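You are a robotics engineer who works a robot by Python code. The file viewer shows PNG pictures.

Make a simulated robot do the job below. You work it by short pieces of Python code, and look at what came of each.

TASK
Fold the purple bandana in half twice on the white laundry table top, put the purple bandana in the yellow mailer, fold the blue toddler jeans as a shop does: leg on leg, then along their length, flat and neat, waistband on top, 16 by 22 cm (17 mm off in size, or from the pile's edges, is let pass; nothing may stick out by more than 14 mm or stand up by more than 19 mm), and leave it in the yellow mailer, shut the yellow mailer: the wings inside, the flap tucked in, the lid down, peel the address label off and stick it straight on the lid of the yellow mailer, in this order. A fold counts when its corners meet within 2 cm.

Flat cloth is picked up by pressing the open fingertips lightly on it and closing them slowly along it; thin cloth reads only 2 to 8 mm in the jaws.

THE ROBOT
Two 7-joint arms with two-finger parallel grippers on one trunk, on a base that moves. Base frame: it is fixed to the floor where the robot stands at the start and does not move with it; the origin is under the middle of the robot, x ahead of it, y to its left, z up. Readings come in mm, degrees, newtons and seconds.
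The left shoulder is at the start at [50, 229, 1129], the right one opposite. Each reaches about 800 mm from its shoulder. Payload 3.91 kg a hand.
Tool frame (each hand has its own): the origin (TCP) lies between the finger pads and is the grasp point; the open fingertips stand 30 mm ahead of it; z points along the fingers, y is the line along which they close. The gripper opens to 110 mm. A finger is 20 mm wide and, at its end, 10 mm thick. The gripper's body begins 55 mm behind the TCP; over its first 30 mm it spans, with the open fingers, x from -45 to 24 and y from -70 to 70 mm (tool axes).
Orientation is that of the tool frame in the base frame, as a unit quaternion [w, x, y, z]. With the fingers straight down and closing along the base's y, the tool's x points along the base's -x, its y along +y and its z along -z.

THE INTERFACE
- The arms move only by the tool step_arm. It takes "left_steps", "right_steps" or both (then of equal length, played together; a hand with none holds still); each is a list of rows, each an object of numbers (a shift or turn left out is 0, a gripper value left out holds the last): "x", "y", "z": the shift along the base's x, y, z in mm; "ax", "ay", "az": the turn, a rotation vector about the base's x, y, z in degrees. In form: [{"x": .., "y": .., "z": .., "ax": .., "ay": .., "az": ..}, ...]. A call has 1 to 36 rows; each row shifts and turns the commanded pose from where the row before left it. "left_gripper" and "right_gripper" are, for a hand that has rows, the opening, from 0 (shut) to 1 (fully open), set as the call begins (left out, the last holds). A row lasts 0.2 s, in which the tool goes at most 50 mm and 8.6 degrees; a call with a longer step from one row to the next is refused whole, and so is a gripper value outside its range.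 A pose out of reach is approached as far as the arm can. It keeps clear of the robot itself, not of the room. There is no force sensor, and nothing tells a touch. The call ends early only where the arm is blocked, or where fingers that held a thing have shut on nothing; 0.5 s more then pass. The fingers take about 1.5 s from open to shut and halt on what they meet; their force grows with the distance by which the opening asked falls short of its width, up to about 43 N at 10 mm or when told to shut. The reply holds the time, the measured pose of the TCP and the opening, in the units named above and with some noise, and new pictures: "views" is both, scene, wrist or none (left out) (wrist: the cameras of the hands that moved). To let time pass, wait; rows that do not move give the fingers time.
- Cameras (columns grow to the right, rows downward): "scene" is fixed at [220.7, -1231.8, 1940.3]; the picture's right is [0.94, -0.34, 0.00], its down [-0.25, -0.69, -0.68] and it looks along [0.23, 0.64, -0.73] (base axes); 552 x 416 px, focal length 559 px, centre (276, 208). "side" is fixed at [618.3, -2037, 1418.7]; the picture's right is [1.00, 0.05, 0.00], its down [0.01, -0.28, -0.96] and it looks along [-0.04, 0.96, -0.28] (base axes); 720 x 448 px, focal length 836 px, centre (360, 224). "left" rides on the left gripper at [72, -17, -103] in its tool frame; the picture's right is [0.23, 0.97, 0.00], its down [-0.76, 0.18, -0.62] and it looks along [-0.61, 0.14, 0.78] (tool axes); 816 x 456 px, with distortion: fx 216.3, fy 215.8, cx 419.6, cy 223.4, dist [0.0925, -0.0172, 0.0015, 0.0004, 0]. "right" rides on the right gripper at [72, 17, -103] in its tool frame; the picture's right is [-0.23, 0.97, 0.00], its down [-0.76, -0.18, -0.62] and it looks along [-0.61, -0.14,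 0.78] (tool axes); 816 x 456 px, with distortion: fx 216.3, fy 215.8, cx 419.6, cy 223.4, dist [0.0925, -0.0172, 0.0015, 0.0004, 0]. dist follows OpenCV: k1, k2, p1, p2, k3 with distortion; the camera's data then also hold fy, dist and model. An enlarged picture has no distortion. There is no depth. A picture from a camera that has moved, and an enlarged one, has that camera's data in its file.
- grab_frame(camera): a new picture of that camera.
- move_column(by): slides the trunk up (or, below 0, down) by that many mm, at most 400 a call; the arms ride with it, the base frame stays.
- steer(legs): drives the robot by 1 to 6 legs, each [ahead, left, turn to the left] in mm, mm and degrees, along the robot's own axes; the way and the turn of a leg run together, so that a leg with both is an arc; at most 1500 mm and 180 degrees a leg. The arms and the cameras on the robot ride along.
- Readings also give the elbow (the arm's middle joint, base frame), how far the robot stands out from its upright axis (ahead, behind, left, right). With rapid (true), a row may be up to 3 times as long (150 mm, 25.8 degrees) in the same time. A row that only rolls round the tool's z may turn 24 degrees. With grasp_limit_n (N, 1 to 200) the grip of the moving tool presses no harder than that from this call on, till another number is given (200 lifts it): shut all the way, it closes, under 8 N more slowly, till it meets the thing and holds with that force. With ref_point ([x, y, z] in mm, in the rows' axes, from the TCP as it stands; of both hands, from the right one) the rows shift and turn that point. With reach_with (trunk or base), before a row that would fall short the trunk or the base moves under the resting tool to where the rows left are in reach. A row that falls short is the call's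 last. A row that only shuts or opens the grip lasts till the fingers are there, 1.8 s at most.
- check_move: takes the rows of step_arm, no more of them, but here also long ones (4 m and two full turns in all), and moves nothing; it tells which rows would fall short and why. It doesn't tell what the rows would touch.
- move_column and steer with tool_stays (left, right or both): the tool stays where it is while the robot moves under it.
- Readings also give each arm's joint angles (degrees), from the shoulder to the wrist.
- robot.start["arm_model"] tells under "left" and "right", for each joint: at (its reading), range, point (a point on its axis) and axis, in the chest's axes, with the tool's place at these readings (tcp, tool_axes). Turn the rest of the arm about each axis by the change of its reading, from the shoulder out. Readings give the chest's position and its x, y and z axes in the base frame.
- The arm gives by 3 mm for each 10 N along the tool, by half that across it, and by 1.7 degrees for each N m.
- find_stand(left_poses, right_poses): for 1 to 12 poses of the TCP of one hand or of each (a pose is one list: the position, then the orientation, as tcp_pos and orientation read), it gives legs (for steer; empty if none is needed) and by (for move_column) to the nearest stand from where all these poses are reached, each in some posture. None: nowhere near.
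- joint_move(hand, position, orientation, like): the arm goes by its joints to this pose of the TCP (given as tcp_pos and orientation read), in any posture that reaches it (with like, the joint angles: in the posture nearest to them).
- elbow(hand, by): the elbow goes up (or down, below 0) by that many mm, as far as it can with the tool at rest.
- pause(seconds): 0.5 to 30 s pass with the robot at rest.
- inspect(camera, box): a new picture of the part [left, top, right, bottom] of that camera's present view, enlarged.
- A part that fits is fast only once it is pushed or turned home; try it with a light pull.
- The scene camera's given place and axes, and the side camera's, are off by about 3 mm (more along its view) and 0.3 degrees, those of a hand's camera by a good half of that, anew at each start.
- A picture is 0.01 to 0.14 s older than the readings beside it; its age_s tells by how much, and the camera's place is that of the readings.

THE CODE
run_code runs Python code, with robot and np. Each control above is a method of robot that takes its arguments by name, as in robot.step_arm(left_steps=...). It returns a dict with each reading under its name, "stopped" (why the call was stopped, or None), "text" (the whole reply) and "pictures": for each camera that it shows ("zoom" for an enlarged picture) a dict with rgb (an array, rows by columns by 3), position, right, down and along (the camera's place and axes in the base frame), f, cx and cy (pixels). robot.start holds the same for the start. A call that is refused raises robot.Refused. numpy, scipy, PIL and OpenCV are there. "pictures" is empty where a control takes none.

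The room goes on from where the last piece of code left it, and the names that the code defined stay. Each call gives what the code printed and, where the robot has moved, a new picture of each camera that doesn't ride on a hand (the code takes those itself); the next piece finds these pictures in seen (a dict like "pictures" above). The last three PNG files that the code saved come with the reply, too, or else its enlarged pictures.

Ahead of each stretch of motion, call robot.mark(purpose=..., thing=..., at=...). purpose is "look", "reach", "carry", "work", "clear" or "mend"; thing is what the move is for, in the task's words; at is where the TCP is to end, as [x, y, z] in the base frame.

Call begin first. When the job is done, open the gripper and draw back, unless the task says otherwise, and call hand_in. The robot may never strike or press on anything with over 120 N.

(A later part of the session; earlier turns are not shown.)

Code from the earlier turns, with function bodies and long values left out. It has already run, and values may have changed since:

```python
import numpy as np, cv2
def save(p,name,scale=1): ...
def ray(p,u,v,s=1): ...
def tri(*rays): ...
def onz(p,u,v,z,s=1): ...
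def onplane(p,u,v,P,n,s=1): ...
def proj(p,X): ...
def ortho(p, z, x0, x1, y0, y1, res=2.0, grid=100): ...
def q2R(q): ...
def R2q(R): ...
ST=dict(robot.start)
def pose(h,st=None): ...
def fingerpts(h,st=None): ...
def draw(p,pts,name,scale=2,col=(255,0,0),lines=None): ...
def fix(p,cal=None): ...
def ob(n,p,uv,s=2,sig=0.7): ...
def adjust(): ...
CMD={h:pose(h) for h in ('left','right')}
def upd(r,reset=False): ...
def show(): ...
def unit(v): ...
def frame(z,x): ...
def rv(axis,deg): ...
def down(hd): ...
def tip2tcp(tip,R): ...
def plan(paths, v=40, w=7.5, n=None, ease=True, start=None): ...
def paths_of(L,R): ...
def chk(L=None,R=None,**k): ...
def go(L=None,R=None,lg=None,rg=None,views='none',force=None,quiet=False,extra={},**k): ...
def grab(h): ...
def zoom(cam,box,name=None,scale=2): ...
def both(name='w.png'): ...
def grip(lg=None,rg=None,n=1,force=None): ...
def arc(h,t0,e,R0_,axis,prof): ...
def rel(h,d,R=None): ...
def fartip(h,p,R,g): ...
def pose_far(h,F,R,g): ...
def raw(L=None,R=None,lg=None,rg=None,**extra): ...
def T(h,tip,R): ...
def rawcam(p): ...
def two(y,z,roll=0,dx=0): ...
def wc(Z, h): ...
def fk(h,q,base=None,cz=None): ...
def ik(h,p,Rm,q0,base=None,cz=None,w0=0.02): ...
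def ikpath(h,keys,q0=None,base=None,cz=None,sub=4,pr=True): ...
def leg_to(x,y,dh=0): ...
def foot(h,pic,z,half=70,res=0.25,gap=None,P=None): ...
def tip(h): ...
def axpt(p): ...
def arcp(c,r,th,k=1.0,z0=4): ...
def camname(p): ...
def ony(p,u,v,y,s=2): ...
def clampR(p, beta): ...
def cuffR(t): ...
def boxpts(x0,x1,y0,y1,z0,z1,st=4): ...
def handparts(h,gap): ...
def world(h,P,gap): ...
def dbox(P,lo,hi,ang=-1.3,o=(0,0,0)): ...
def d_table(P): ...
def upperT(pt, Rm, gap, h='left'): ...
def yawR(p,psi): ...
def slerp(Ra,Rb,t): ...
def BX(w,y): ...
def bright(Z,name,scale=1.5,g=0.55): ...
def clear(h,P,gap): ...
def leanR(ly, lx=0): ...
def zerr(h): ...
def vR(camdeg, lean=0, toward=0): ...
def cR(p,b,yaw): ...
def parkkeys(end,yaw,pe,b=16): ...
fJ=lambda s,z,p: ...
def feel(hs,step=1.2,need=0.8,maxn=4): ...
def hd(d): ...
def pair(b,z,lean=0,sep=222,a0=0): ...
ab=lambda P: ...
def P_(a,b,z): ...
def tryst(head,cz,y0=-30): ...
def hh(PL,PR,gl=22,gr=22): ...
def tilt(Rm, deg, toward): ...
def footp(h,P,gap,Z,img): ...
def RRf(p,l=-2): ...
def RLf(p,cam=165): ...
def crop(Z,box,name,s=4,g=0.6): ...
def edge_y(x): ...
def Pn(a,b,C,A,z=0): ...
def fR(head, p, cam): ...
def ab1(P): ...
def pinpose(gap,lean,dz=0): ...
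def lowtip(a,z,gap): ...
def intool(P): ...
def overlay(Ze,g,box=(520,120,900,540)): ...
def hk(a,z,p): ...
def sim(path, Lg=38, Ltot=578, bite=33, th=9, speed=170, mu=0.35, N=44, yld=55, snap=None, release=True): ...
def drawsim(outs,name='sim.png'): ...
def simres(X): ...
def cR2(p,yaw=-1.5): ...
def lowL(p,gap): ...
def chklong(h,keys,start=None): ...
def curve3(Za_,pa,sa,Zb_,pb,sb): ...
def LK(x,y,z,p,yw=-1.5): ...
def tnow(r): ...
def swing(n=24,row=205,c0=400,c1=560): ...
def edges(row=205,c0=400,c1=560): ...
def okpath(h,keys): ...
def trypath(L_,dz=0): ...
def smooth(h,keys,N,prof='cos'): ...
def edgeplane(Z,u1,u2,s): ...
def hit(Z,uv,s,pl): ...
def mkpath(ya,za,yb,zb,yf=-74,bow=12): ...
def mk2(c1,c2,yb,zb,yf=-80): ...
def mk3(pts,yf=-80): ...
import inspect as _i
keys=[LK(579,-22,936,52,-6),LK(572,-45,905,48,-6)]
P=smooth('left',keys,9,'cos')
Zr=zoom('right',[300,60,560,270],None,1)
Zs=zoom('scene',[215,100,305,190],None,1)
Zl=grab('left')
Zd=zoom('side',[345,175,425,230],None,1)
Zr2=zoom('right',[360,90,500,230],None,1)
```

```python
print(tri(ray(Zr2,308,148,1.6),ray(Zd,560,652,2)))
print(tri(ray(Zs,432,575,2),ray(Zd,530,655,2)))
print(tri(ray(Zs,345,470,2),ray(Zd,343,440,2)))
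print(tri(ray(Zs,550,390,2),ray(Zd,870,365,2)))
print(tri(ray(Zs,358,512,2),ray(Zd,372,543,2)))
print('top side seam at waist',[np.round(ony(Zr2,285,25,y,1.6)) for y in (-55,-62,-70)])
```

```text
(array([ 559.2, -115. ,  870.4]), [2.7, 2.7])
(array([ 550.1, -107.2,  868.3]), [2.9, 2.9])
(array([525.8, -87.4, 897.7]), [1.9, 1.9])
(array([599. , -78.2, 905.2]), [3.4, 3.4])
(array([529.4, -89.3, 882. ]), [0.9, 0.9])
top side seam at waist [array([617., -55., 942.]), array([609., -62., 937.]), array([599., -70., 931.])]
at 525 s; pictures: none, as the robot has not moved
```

```python
for k in [(573,-50,880,44,-6),(573,-50,880,40,-6),(573,-52,865,44,-6),(573,-52,865,48,-6),(573,-54,850,48,-6),(573,-54,850,52,-6),(573,-56,838,54,-5),(573,-56,838,58,-5),(574,-66,830,60,-4),(574,-66,830,64,-4),(574,-78,822,68,-3),(574,-78,822,72,-3),(574,-82,815,76,-2)]:
    print(k, clear('left',LK(*k),5))
```

```text
(573, -50, 880, 44, -6) {'wall-y': (24, 'rail'), 'wall+y': (166, 'f+'), 'front': (56, 'back'), 'lid': (35, 'cam'), 'disp': (41, 'rail')}
(573, -50, 880, 40, -6) {'wall-y': (18, 'rail'), 'wall+y': (167, 'f+'), 'front': (54, 'back'), 'lid': (34, 'cam'), 'disp': (36, 'rail')}
(573, -52, 865, 44, -6) {'wall-y': (9, 'rail'), 'wall+y': (166, 'f+'), 'front': (45, 'back'), 'lid': (35, 'cam'), 'disp': (28, 'rail')}
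(573, -52, 865, 48, -6) {'wall-y': (15, 'rail'), 'wall+y': (166, 'f+'), 'front': (47, 'back'), 'lid': (36, 'cam'), 'disp': (33, 'rail')}
(573, -54, 850, 48, -6) {'wall-y': (0, 'rail'), 'wall+y': (168, 'f+'), 'front': (38, 'back'), 'lid': (36, 'cam'), 'disp': (21, 'rail')}
(573, -54, 850, 52, -6) {'wall-y': (6, 'rail'), 'wall+y': (167, 'f+'), 'front': (39, 'back'), 'lid': (37, 'cam'), 'disp': (27, 'rail')}
(573, -56, 838, 54, -5) {'wall-y': (-1, 'rail'), 'wall+y': (169, 'f+'), 'front': (33, 'back'), 'lid': (39, 'cam'), 'disp': (21, 'rail')}
(573, -56, 838, 58, -5) {'wall-y': (3, 'rail'), 'wall+y': (169, 'f+'), 'front': (34, 'back'), 'lid': (40, 'cam'), 'disp': (26, 'rail')}
(574, -66, 830, 60, -4) {'wall-y': (1, 'rail'), 'wall+y': (179, 'f+'), 'front': (29, 'back'), 'lid': (43, 'cam'), 'disp': (17, 'rail')}
(574, -66, 830, 64, -4) {'wall-y': (4, 'rail'), 'wall+y': (179, 'f+'), 'front': (30, 'back'), 'lid': (44, 'cam'), 'disp': (22, 'rail')}
(574, -78, 822, 68, -3) {'wall-y': (5, 'rail'), 'wall+y': (184, 'rail'), 'front': (27, 'back'), 'lid': (46, 'cam'), 'disp': (13, 'rail')}
(574, -78, 822, 72, -3) {'wall-y': (8, 'rail'), 'wall+y': (179, 'rail'), 'front': (28, 'back'), 'lid': (47, 'cam'), 'disp': (18, 'rail')}
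(574, -82, 815, 76, -2) {'wall-y': (5, 'rail'), 'wall+y': (174, 'rail'), 'front': (25, 'back'), 'lid': (49, 'cam'), 'disp': (17, 'rail')}
at 525 s; pictures: none, as the robot has not moved
```

```python
keys=[LK(573,-48,885,45,-6),LK(574,-53,866,46,-6)]
print(okpath('left',keys)[:200])
P=smooth('left',keys,7,'cos')
r=raw(L=P)
print(tip('left'), ST['left_finger_gap'])
Zr=zoom('right',[350,90,500,240],None,1); bright(Zr,'a.png',1.6,0.5)
Zs=zoom('scene',[215,110,305,190],None,1); bright(Zs,'b.png',2,0.55)
Zl=grab('left'); bright(Zl,'c.png',1.5,0.55)
```

```text
every row is in reach
left [590.1 -71.2 884.4] err [0.5 0.3 0.2] [-0. -0. -0.] gap 4.8 elb [871.0, -413.9, 1047.0] q [68.1, 4.7, -79.9, 53.0, -99.6, 33.2, 47.1]
right [775.5  87.  967.3] err [ 0.5 -0.6 -0.6] [ 0.2  0.1 -0.3] gap 99.6 elb [1175.0, 338.9, 1082.1] q [-2.0, 77.0, -19.7, 128.8, -164.0, 19.2, 53.8]
t 526.6 base [1217.4, -193.2, 177.6] chest [1219.7, -193.0, 1159.2] out [680.0, 300.0, 300.0, 600.0] stopped None
[574.55401421 -52.73799157 866.22111111] 4.8
at 527 s; pictures: scene, side, a.png, b.png, c.png
```

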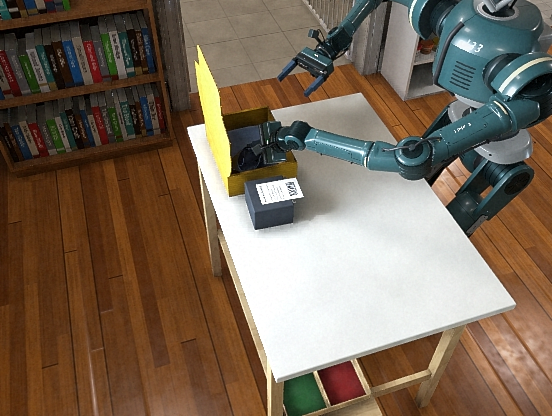

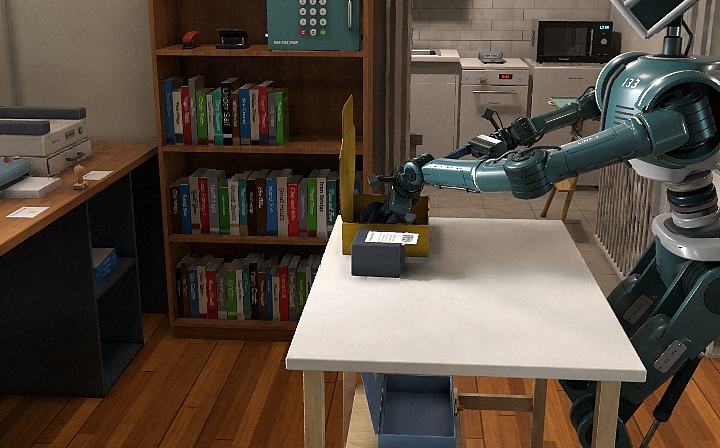

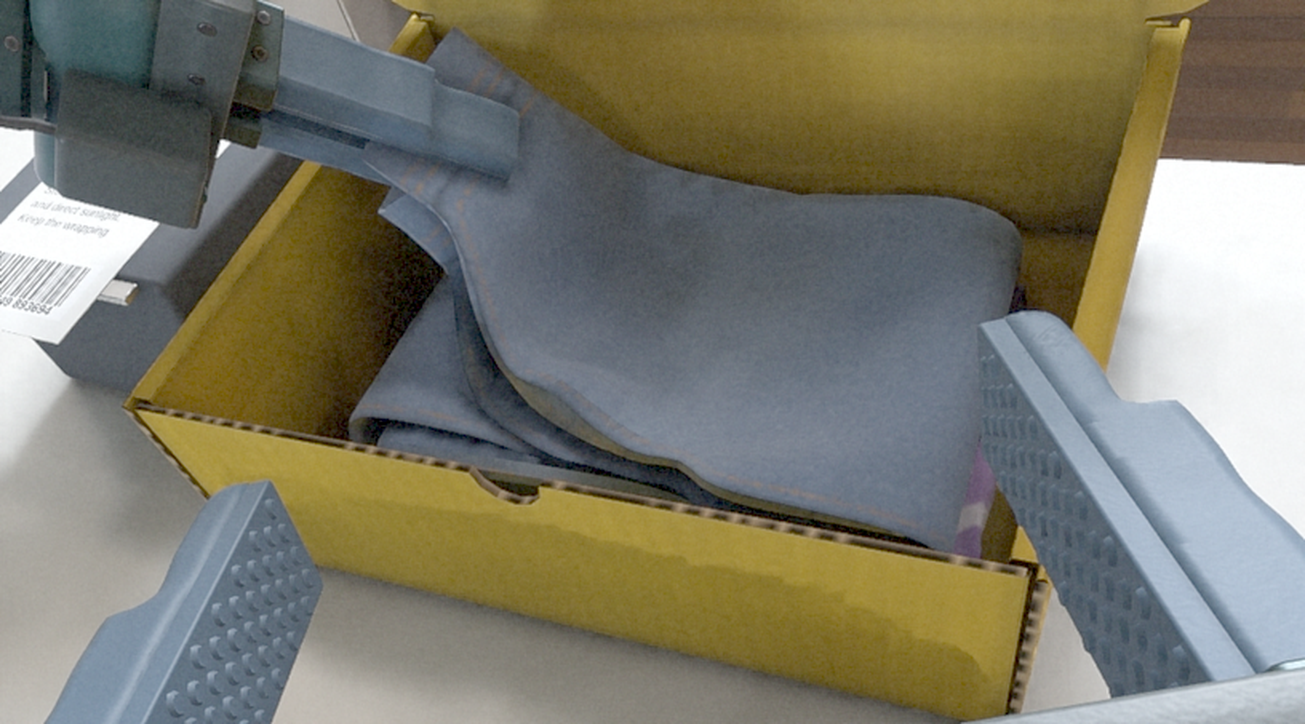

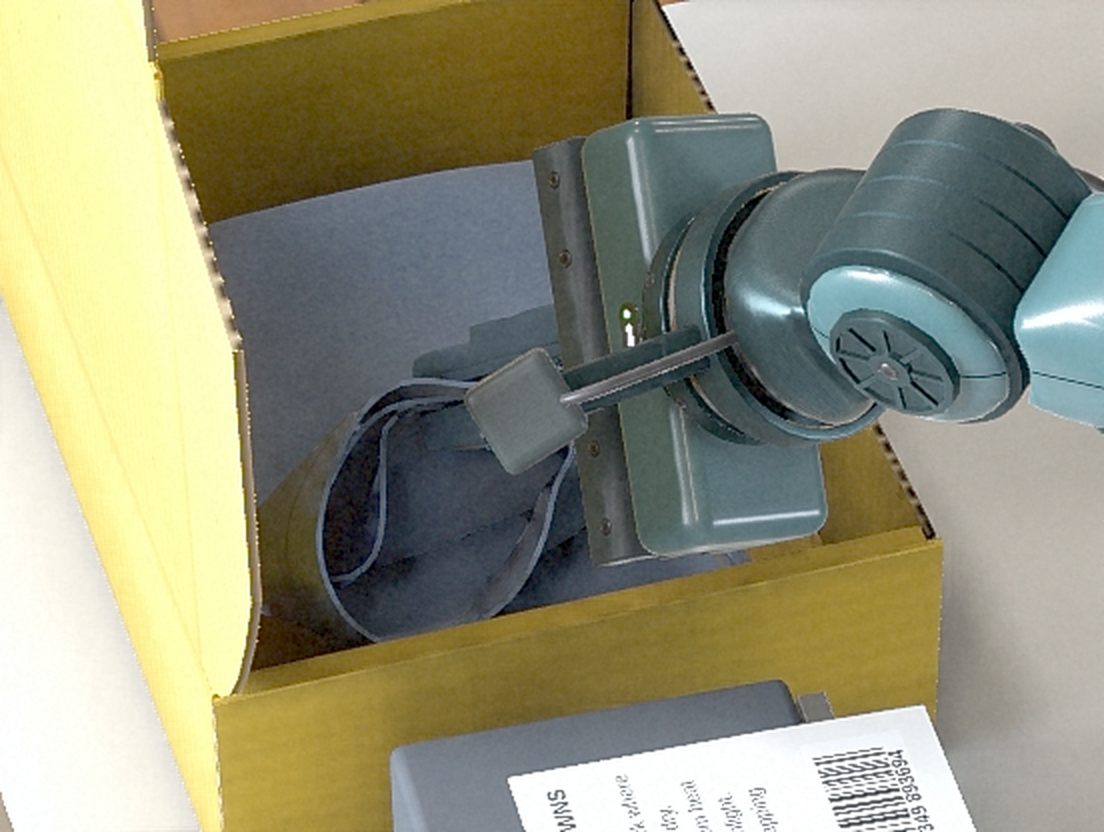

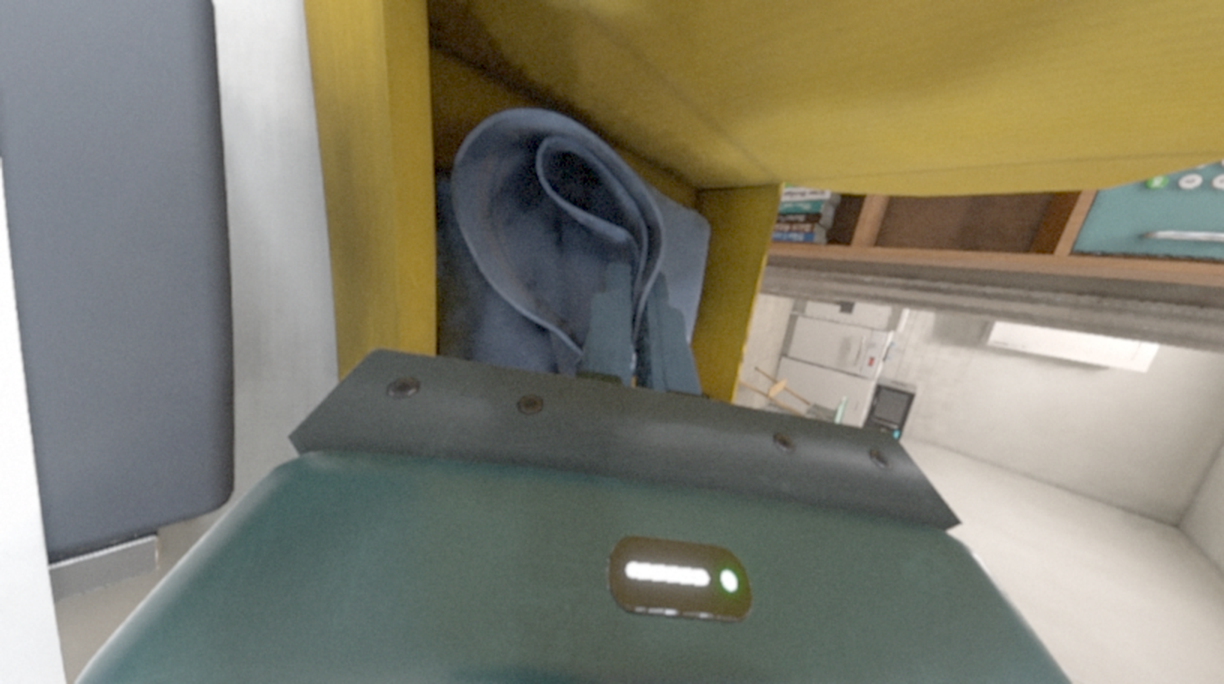

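```python
for uv in [(950,545),(830,520),(700,490),(680,467),(600,432),(540,395),(500,365)]:
    print('top edge',uv,[np.round(onz(Zr,*uv,z,1.6)) for z in (808,816,824)])
for uv in [(355,412),(420,420),(500,440),(540,458)]:
    print('ply2 edge',uv,[np.round(onz(Zr,*uv,z,1.6)) for z in (796,802)])
for uv in [(1020,250),(1010,300),(975,440),(955,540)]:
    print('nose2',uv,[np.round(onz(Zr,*uv,z,1.6)) for z in (805,815)])
for uv in [(352,415),(400,340),(440,280)]:
    print('nose1',uv,[np.round(onz(Zr,*uv,z,1.6)) for z in (792,800)])
A=[(410,382),(360,410),(330,470),(318,540),(335,600),(378,640),(490,615),(535,560),(555,490),(572,450)]
B=[(640,320),(662,250),(640,195),(600,140),(560,115),(520,110),(480,125),(455,170),(455,215),(480,270),(530,315),(580,355)]
for a,c in zip(A,curve3(Zs,A,2,Zl,B,1.5)): print(a,c)
Zd=zoom('side',[345,185,425,235],None,1); bright(Zd,'a.png',2,0.55)
```

```text
top edge (950, 545) [array([649., 107., 808.]), array([655., 108., 816.]), array([660., 108., 824.])]
top edge (830, 520) [array([647.,  71., 808.]), array([652.,  73., 816.]), array([658.,  75., 824.])]
top edge (700, 490) [array([643.,  28., 808.]), array([649.,  32., 816.]), array([655.,  35., 824.])]
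top edge (680, 467) [array([635.,  19., 808.]), array([641.,  22., 816.]), array([647.,  26., 824.])]
top edge (600, 432) [array([626., -13., 808.]), array([632.,  -9., 816.]), array([638.,  -4., 824.])]
top edge (540, 395) [array([613., -41., 808.]), array([620., -36., 816.]), array([627., -30., 824.])]
top edge (500, 365) [array([602., -62., 808.]), array([609., -56., 816.]), array([616., -50., 824.])]
ply2 edge (355, 412) [array([ 623., -120.,  796.]), array([ 627., -114.,  802.])]
ply2 edge (420, 420) [array([622., -91., 796.]), array([627., -86., 802.])]
ply2 edge (500, 440) [array([626., -56., 796.]), array([630., -51., 802.])]
ply2 edge (540, 458) [array([631., -37., 796.]), array([636., -34., 802.])]
nose2 (1020, 250) [array([522., 104., 805.]), array([534., 106., 815.])]
nose2 (1010, 300) [array([546., 106., 805.]), array([557., 106., 815.])]
nose2 (975, 440) [array([607., 106., 805.]), array([615., 107., 815.])]
nose2 (955, 540) [array([645., 108., 805.]), array([652., 108., 815.])]
nose1 (352, 415) [array([ 621., -124.,  792.]), array([ 627., -117.,  800.])]
nose1 (400, 340) [array([ 581., -122.,  792.]), array([ 588., -115.,  800.])]
nose1 (440, 280) [array([ 546., -120.,  792.]), array([ 554., -113.,  800.])]
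(410, 382) (array([557.3, -73.8, 894.1]), [0.1, 0.1])
(360, 410) (array([545.9, -62.5, 878.1]), [0.1, 0.1])
(330, 470) (array([532.4, -77.3, 872.4]), [0.0, 0.0])
(318, 540) (array([524.3, -90.8, 860.5]), [0.1, 0.1])
(335, 600) (array([525.7, -99.5, 845.5]), [0.0, 0.0])
(378, 640) (array([ 535.5, -106.4,  833.3]), [0.1, 0.1])
(490, 615) (array([ 566.9, -109.8,  836. ]), [0.1, 0.1])
(535, 560) (array([ 582.3, -103.6,  846.4]), [0.1, 0.1])
(555, 490) (array([ 586.6, -109.4,  876. ]), [0.0, 0.0])
(572, 450) (array([ 537.6, -274.1, 1043.1]), [0.1, 0.1])
at 527 s; pictures: a.png
```

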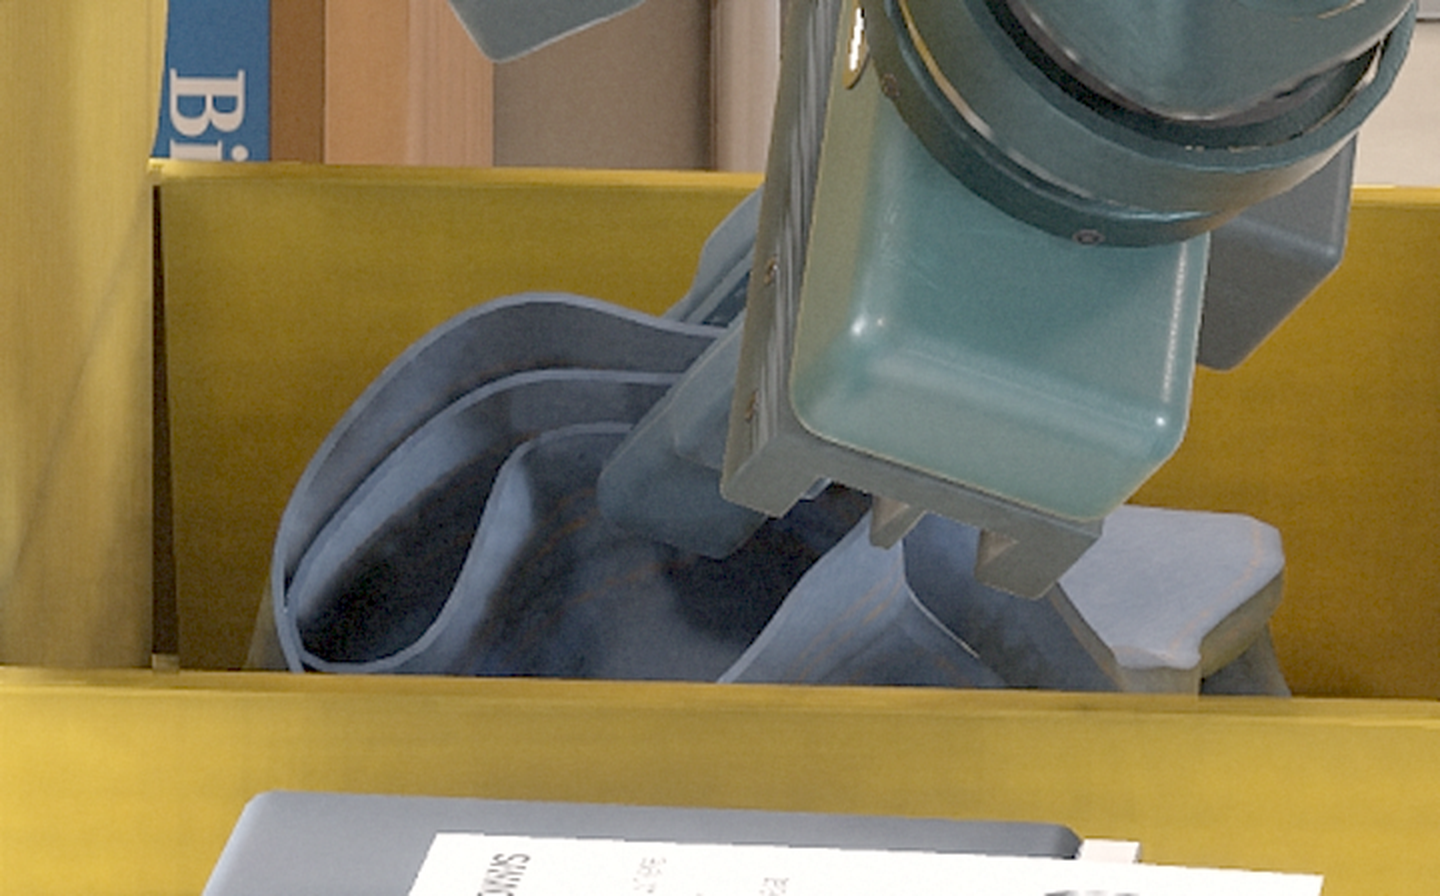

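```python
keys=[LK(575,-63,857,51,-5),LK(576,-73,846,57,-4)]
for k in keys: print(clear('left',k,5))
print(okpath('left',keys)[:200])
P=smooth('left',keys,6,'cos')
r=raw(L=P)
print(tip('left'), ST['left_finger_gap'])
Zr=zoom('right',[350,90,500,240],None,1); bright(Zr,'a.png',1.6,0.5)
Zs=zoom('scene',[215,110,305,190],None,1); bright(Zs,'b.png',2,0.55)
Zl=grab('left'); bright(Zl,'c.png',1.5,0.55)
```

```text
{'wall-y': (13, 'rail'), 'wall+y': (176, 'f+'), 'front': (41, 'back'), 'lid': (40, 'cam'), 'disp': (24, 'rail')}
{'wall-y': (15, 'rail'), 'wall+y': (186, 'f+'), 'front': (35, 'back'), 'lid': (45, 'cam'), 'disp': (17, 'rail')}
every row is in reach
left [593.3 -86.7 867.8] err [0.7 0.4 0.5] [-0.1 -0.2 -0.1] gap 4.8 elb [865.0, -411.9, 1064.2] q [72.1, 4.5, -88.3, 55.0, -109.1, 37.6, 59.5]
right [775.5  87.  967.3] err [ 0.5 -0.6 -0.6] [ 0.1  0.  -0.3] gap 99.6 elb [1175.0, 338.9, 1082.1] q [-2.0, 77.0, -19.7, 128.8, -164.0, 19.2, 53.7]
t 528.2 base [1217.4, -193.2, 177.6] chest [1219.7, -193.0, 1159.4] out [670.0, 300.0, 300.0, 600.0] stopped None
[576.77761504 -72.61979131 846.41664457] 4.8
at 528 s; pictures: scene, side, a.png, b.png, c.png
```

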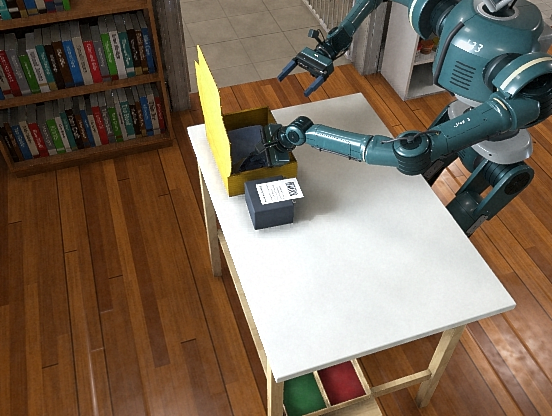

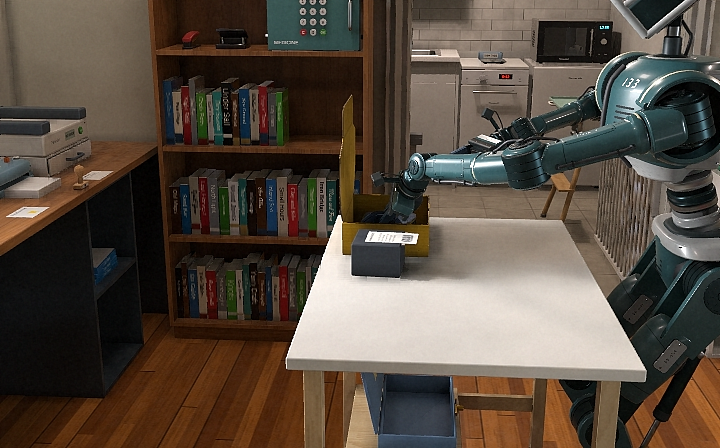

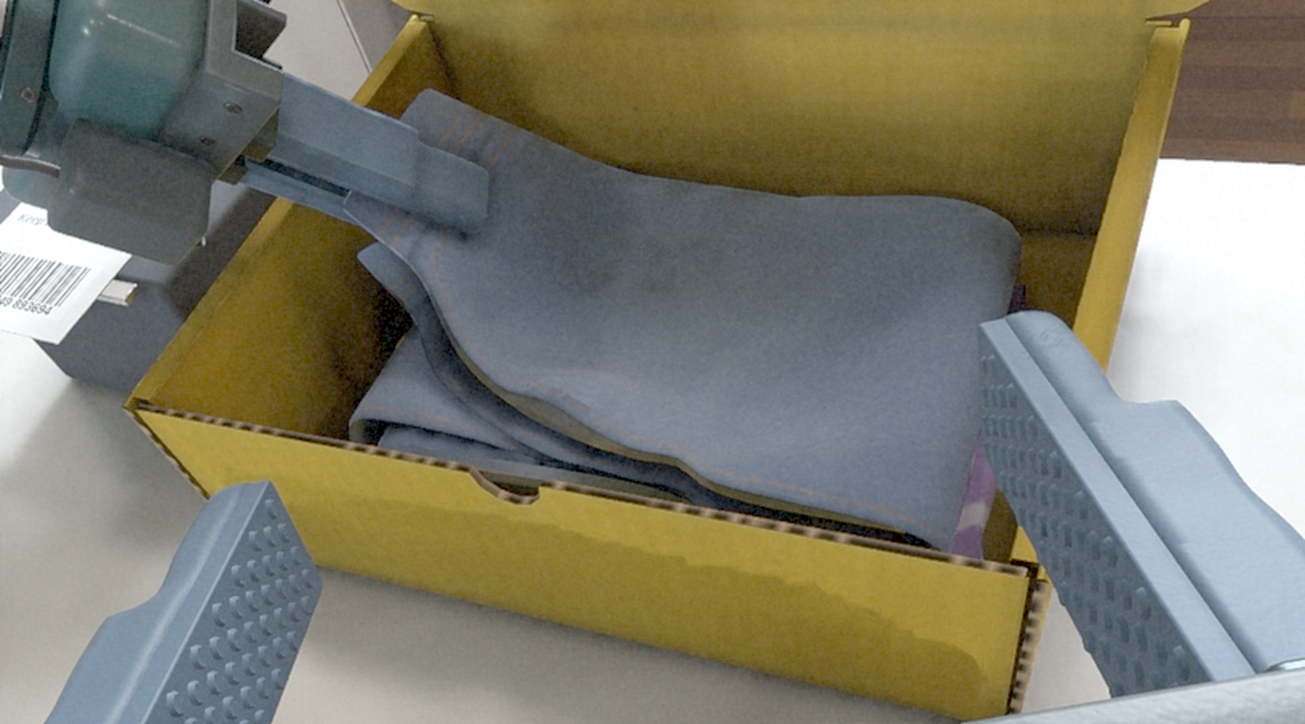

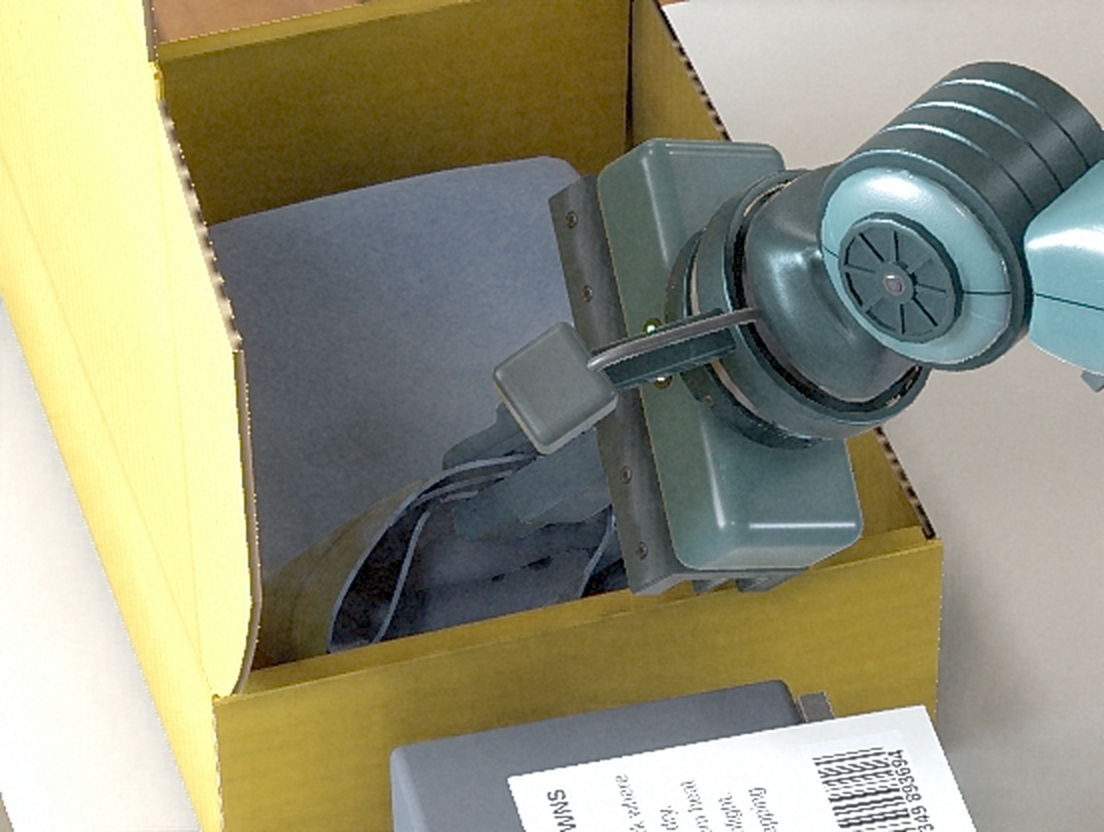

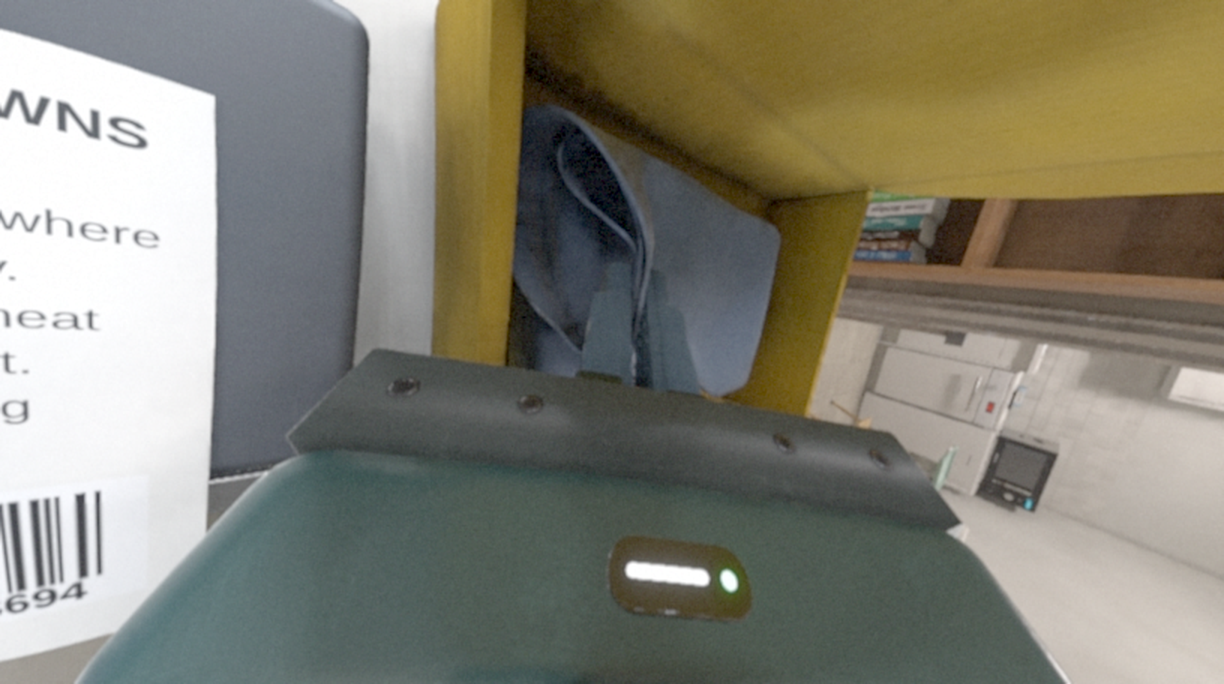

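```python
k0=LK(576,-73,846,57,-4)
print(clear('left',k0,20))
Rk=k0[1]; zt=Rk[:,2]; print(zt, Rk[:,1])
for d in (15,30,45,70):
    print(d, clear('left',(k0[0]-d*zt,Rk),20))
am=robot.start['arm_model']
for h in ('left','right'):
    print(h,[(j['range']) for j in (am[h]['joints'] if 'joints' in am[h] else am[h])] if True else '')
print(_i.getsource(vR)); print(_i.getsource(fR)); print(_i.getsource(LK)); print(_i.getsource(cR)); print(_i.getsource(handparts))
```

```text
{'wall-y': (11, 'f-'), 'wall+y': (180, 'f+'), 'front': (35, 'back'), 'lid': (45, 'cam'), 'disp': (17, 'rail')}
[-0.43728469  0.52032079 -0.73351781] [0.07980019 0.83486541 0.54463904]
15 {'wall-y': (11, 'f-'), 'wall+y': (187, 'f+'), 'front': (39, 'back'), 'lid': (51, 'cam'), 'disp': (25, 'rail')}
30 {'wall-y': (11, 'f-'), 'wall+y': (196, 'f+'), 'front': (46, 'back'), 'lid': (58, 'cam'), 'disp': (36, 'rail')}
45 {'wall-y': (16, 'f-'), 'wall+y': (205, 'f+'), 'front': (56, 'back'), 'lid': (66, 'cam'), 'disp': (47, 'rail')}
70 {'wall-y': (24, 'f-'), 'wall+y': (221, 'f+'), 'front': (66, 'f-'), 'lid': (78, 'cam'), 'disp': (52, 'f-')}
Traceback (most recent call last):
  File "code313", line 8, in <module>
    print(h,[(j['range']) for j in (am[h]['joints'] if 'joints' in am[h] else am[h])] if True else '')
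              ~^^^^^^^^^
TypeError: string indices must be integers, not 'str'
at 528 s; pictures: none, as the robot has not moved
```

```python
kout=(k0[0]-80*zt+np.array([0,0,4]),Rk)
robot.mark(purpose='clear', thing='blue toddler jeans', at=[float(v) for v in np.round(kout[0])])
print(okpath('left',[kout])[:200])
c=CMD['left']
P=[c,c]+smooth('left',[kout],7,'cos')
r=raw(L=P,lg=20)
print(tip('left'), ST['left_finger_gap'])
Zr=zoom('right',[350,90,500,240],None,1); bright(Zr,'a.png',1.6,0.5)
Zs=zoom('scene',[215,110,305,190],None,1); bright(Zs,'b.png',2,0.55)
Zl=grab('left'); bright(Zl,'c.png',1.5,0.55)
```

```text
every row is in reach
left [ 627.4 -128.8  929.9] err [-0.2 -0.1 -0.1] [-0.1 -0.1 -0.1] gap 19.7 elb [864.1, -485.0, 1092.9] q [77.1, 18.0, -87.3, 78.5, -114.1, 45.1, 71.6]
right [775.5  87.1 967.2] err [ 0.5 -0.5 -0.7] [ 0.1  0.  -0.3] gap 99.6 elb [1175.0, 339.0, 1083.1] q [-2.0, 77.0, -19.7, 128.8, -164.0, 19.2, 53.7]
t 530.6 base [1217.4, -193.2, 177.6] chest [1219.6, -193.0, 1159.4] out [630.0, 300.0, 370.0, 600.0] stopped None
[ 610.82761504 -114.72838024  908.54014032] 19.7
at 531 s; pictures: scene, side, a.png, b.png, c.png
```

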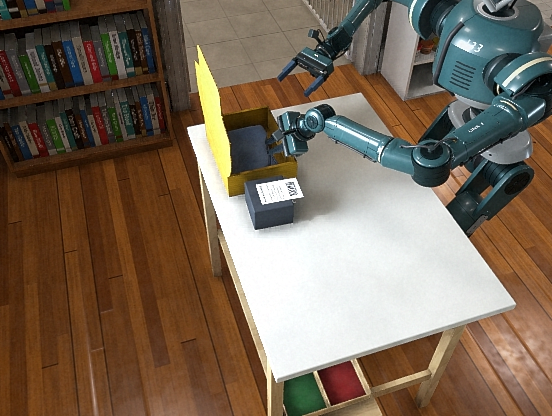

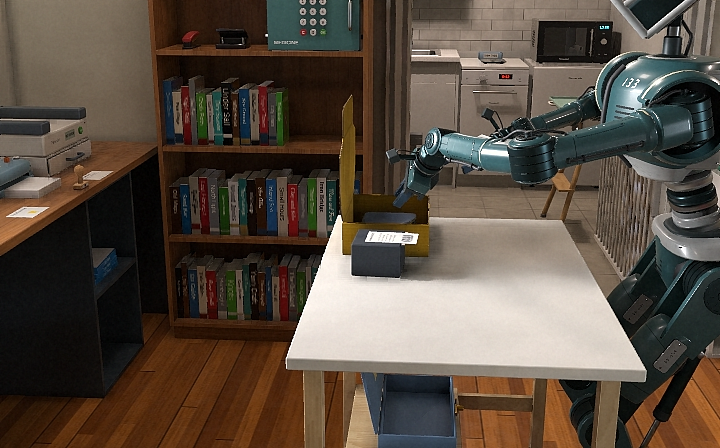

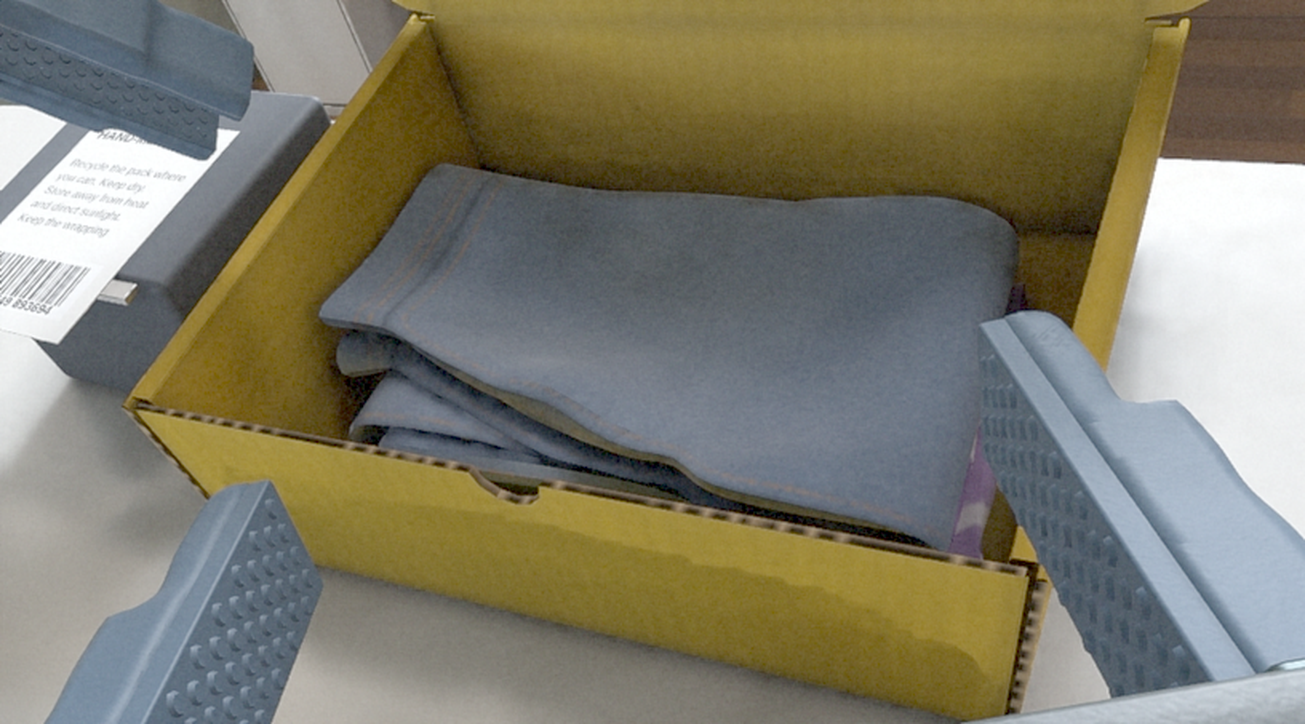

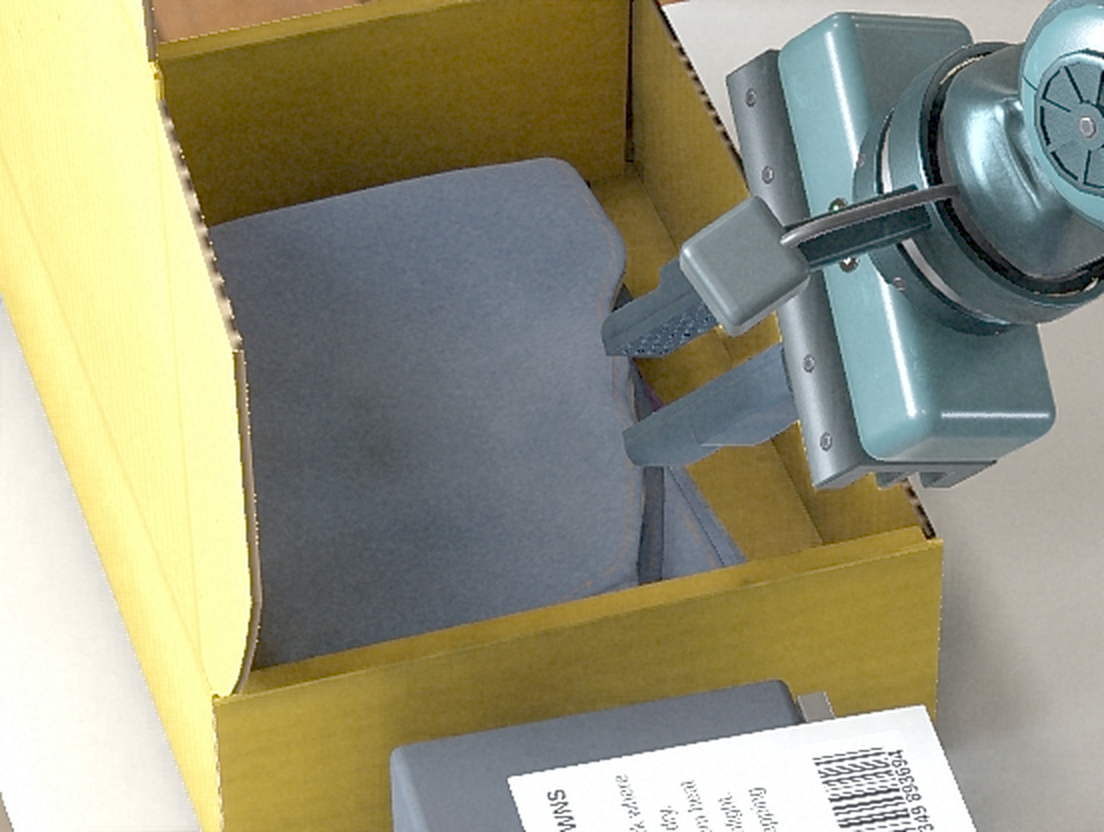

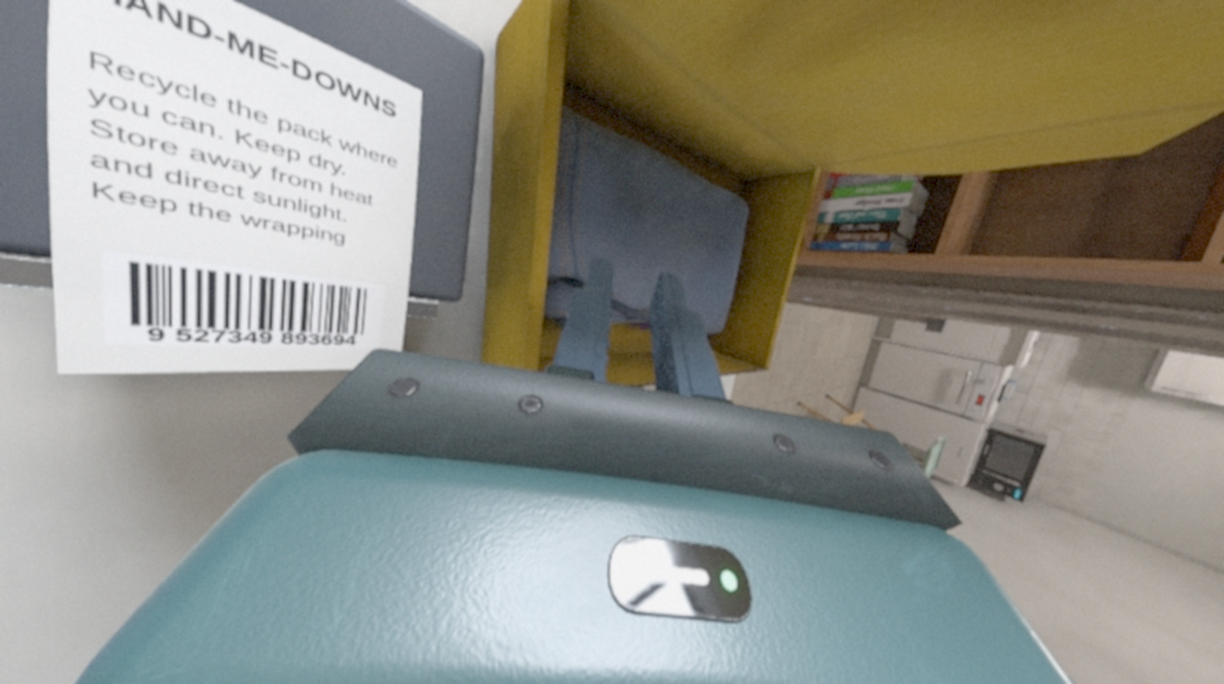

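```python
Zl2=zoom('left',[350,55,520,240],None,1); bright(Zl2,'a.png',1.8,0.45)
Zd=zoom('side',[352,200,422,232],None,1); bright(Zd,'b.png',2,0.5)
Zr2=zoom('right',[345,125,425,200],None,1); bright(Zr2,'c.png',1.8,0.45)
```

```text
at 531 s; pictures: a.png, b.png, c.png
```

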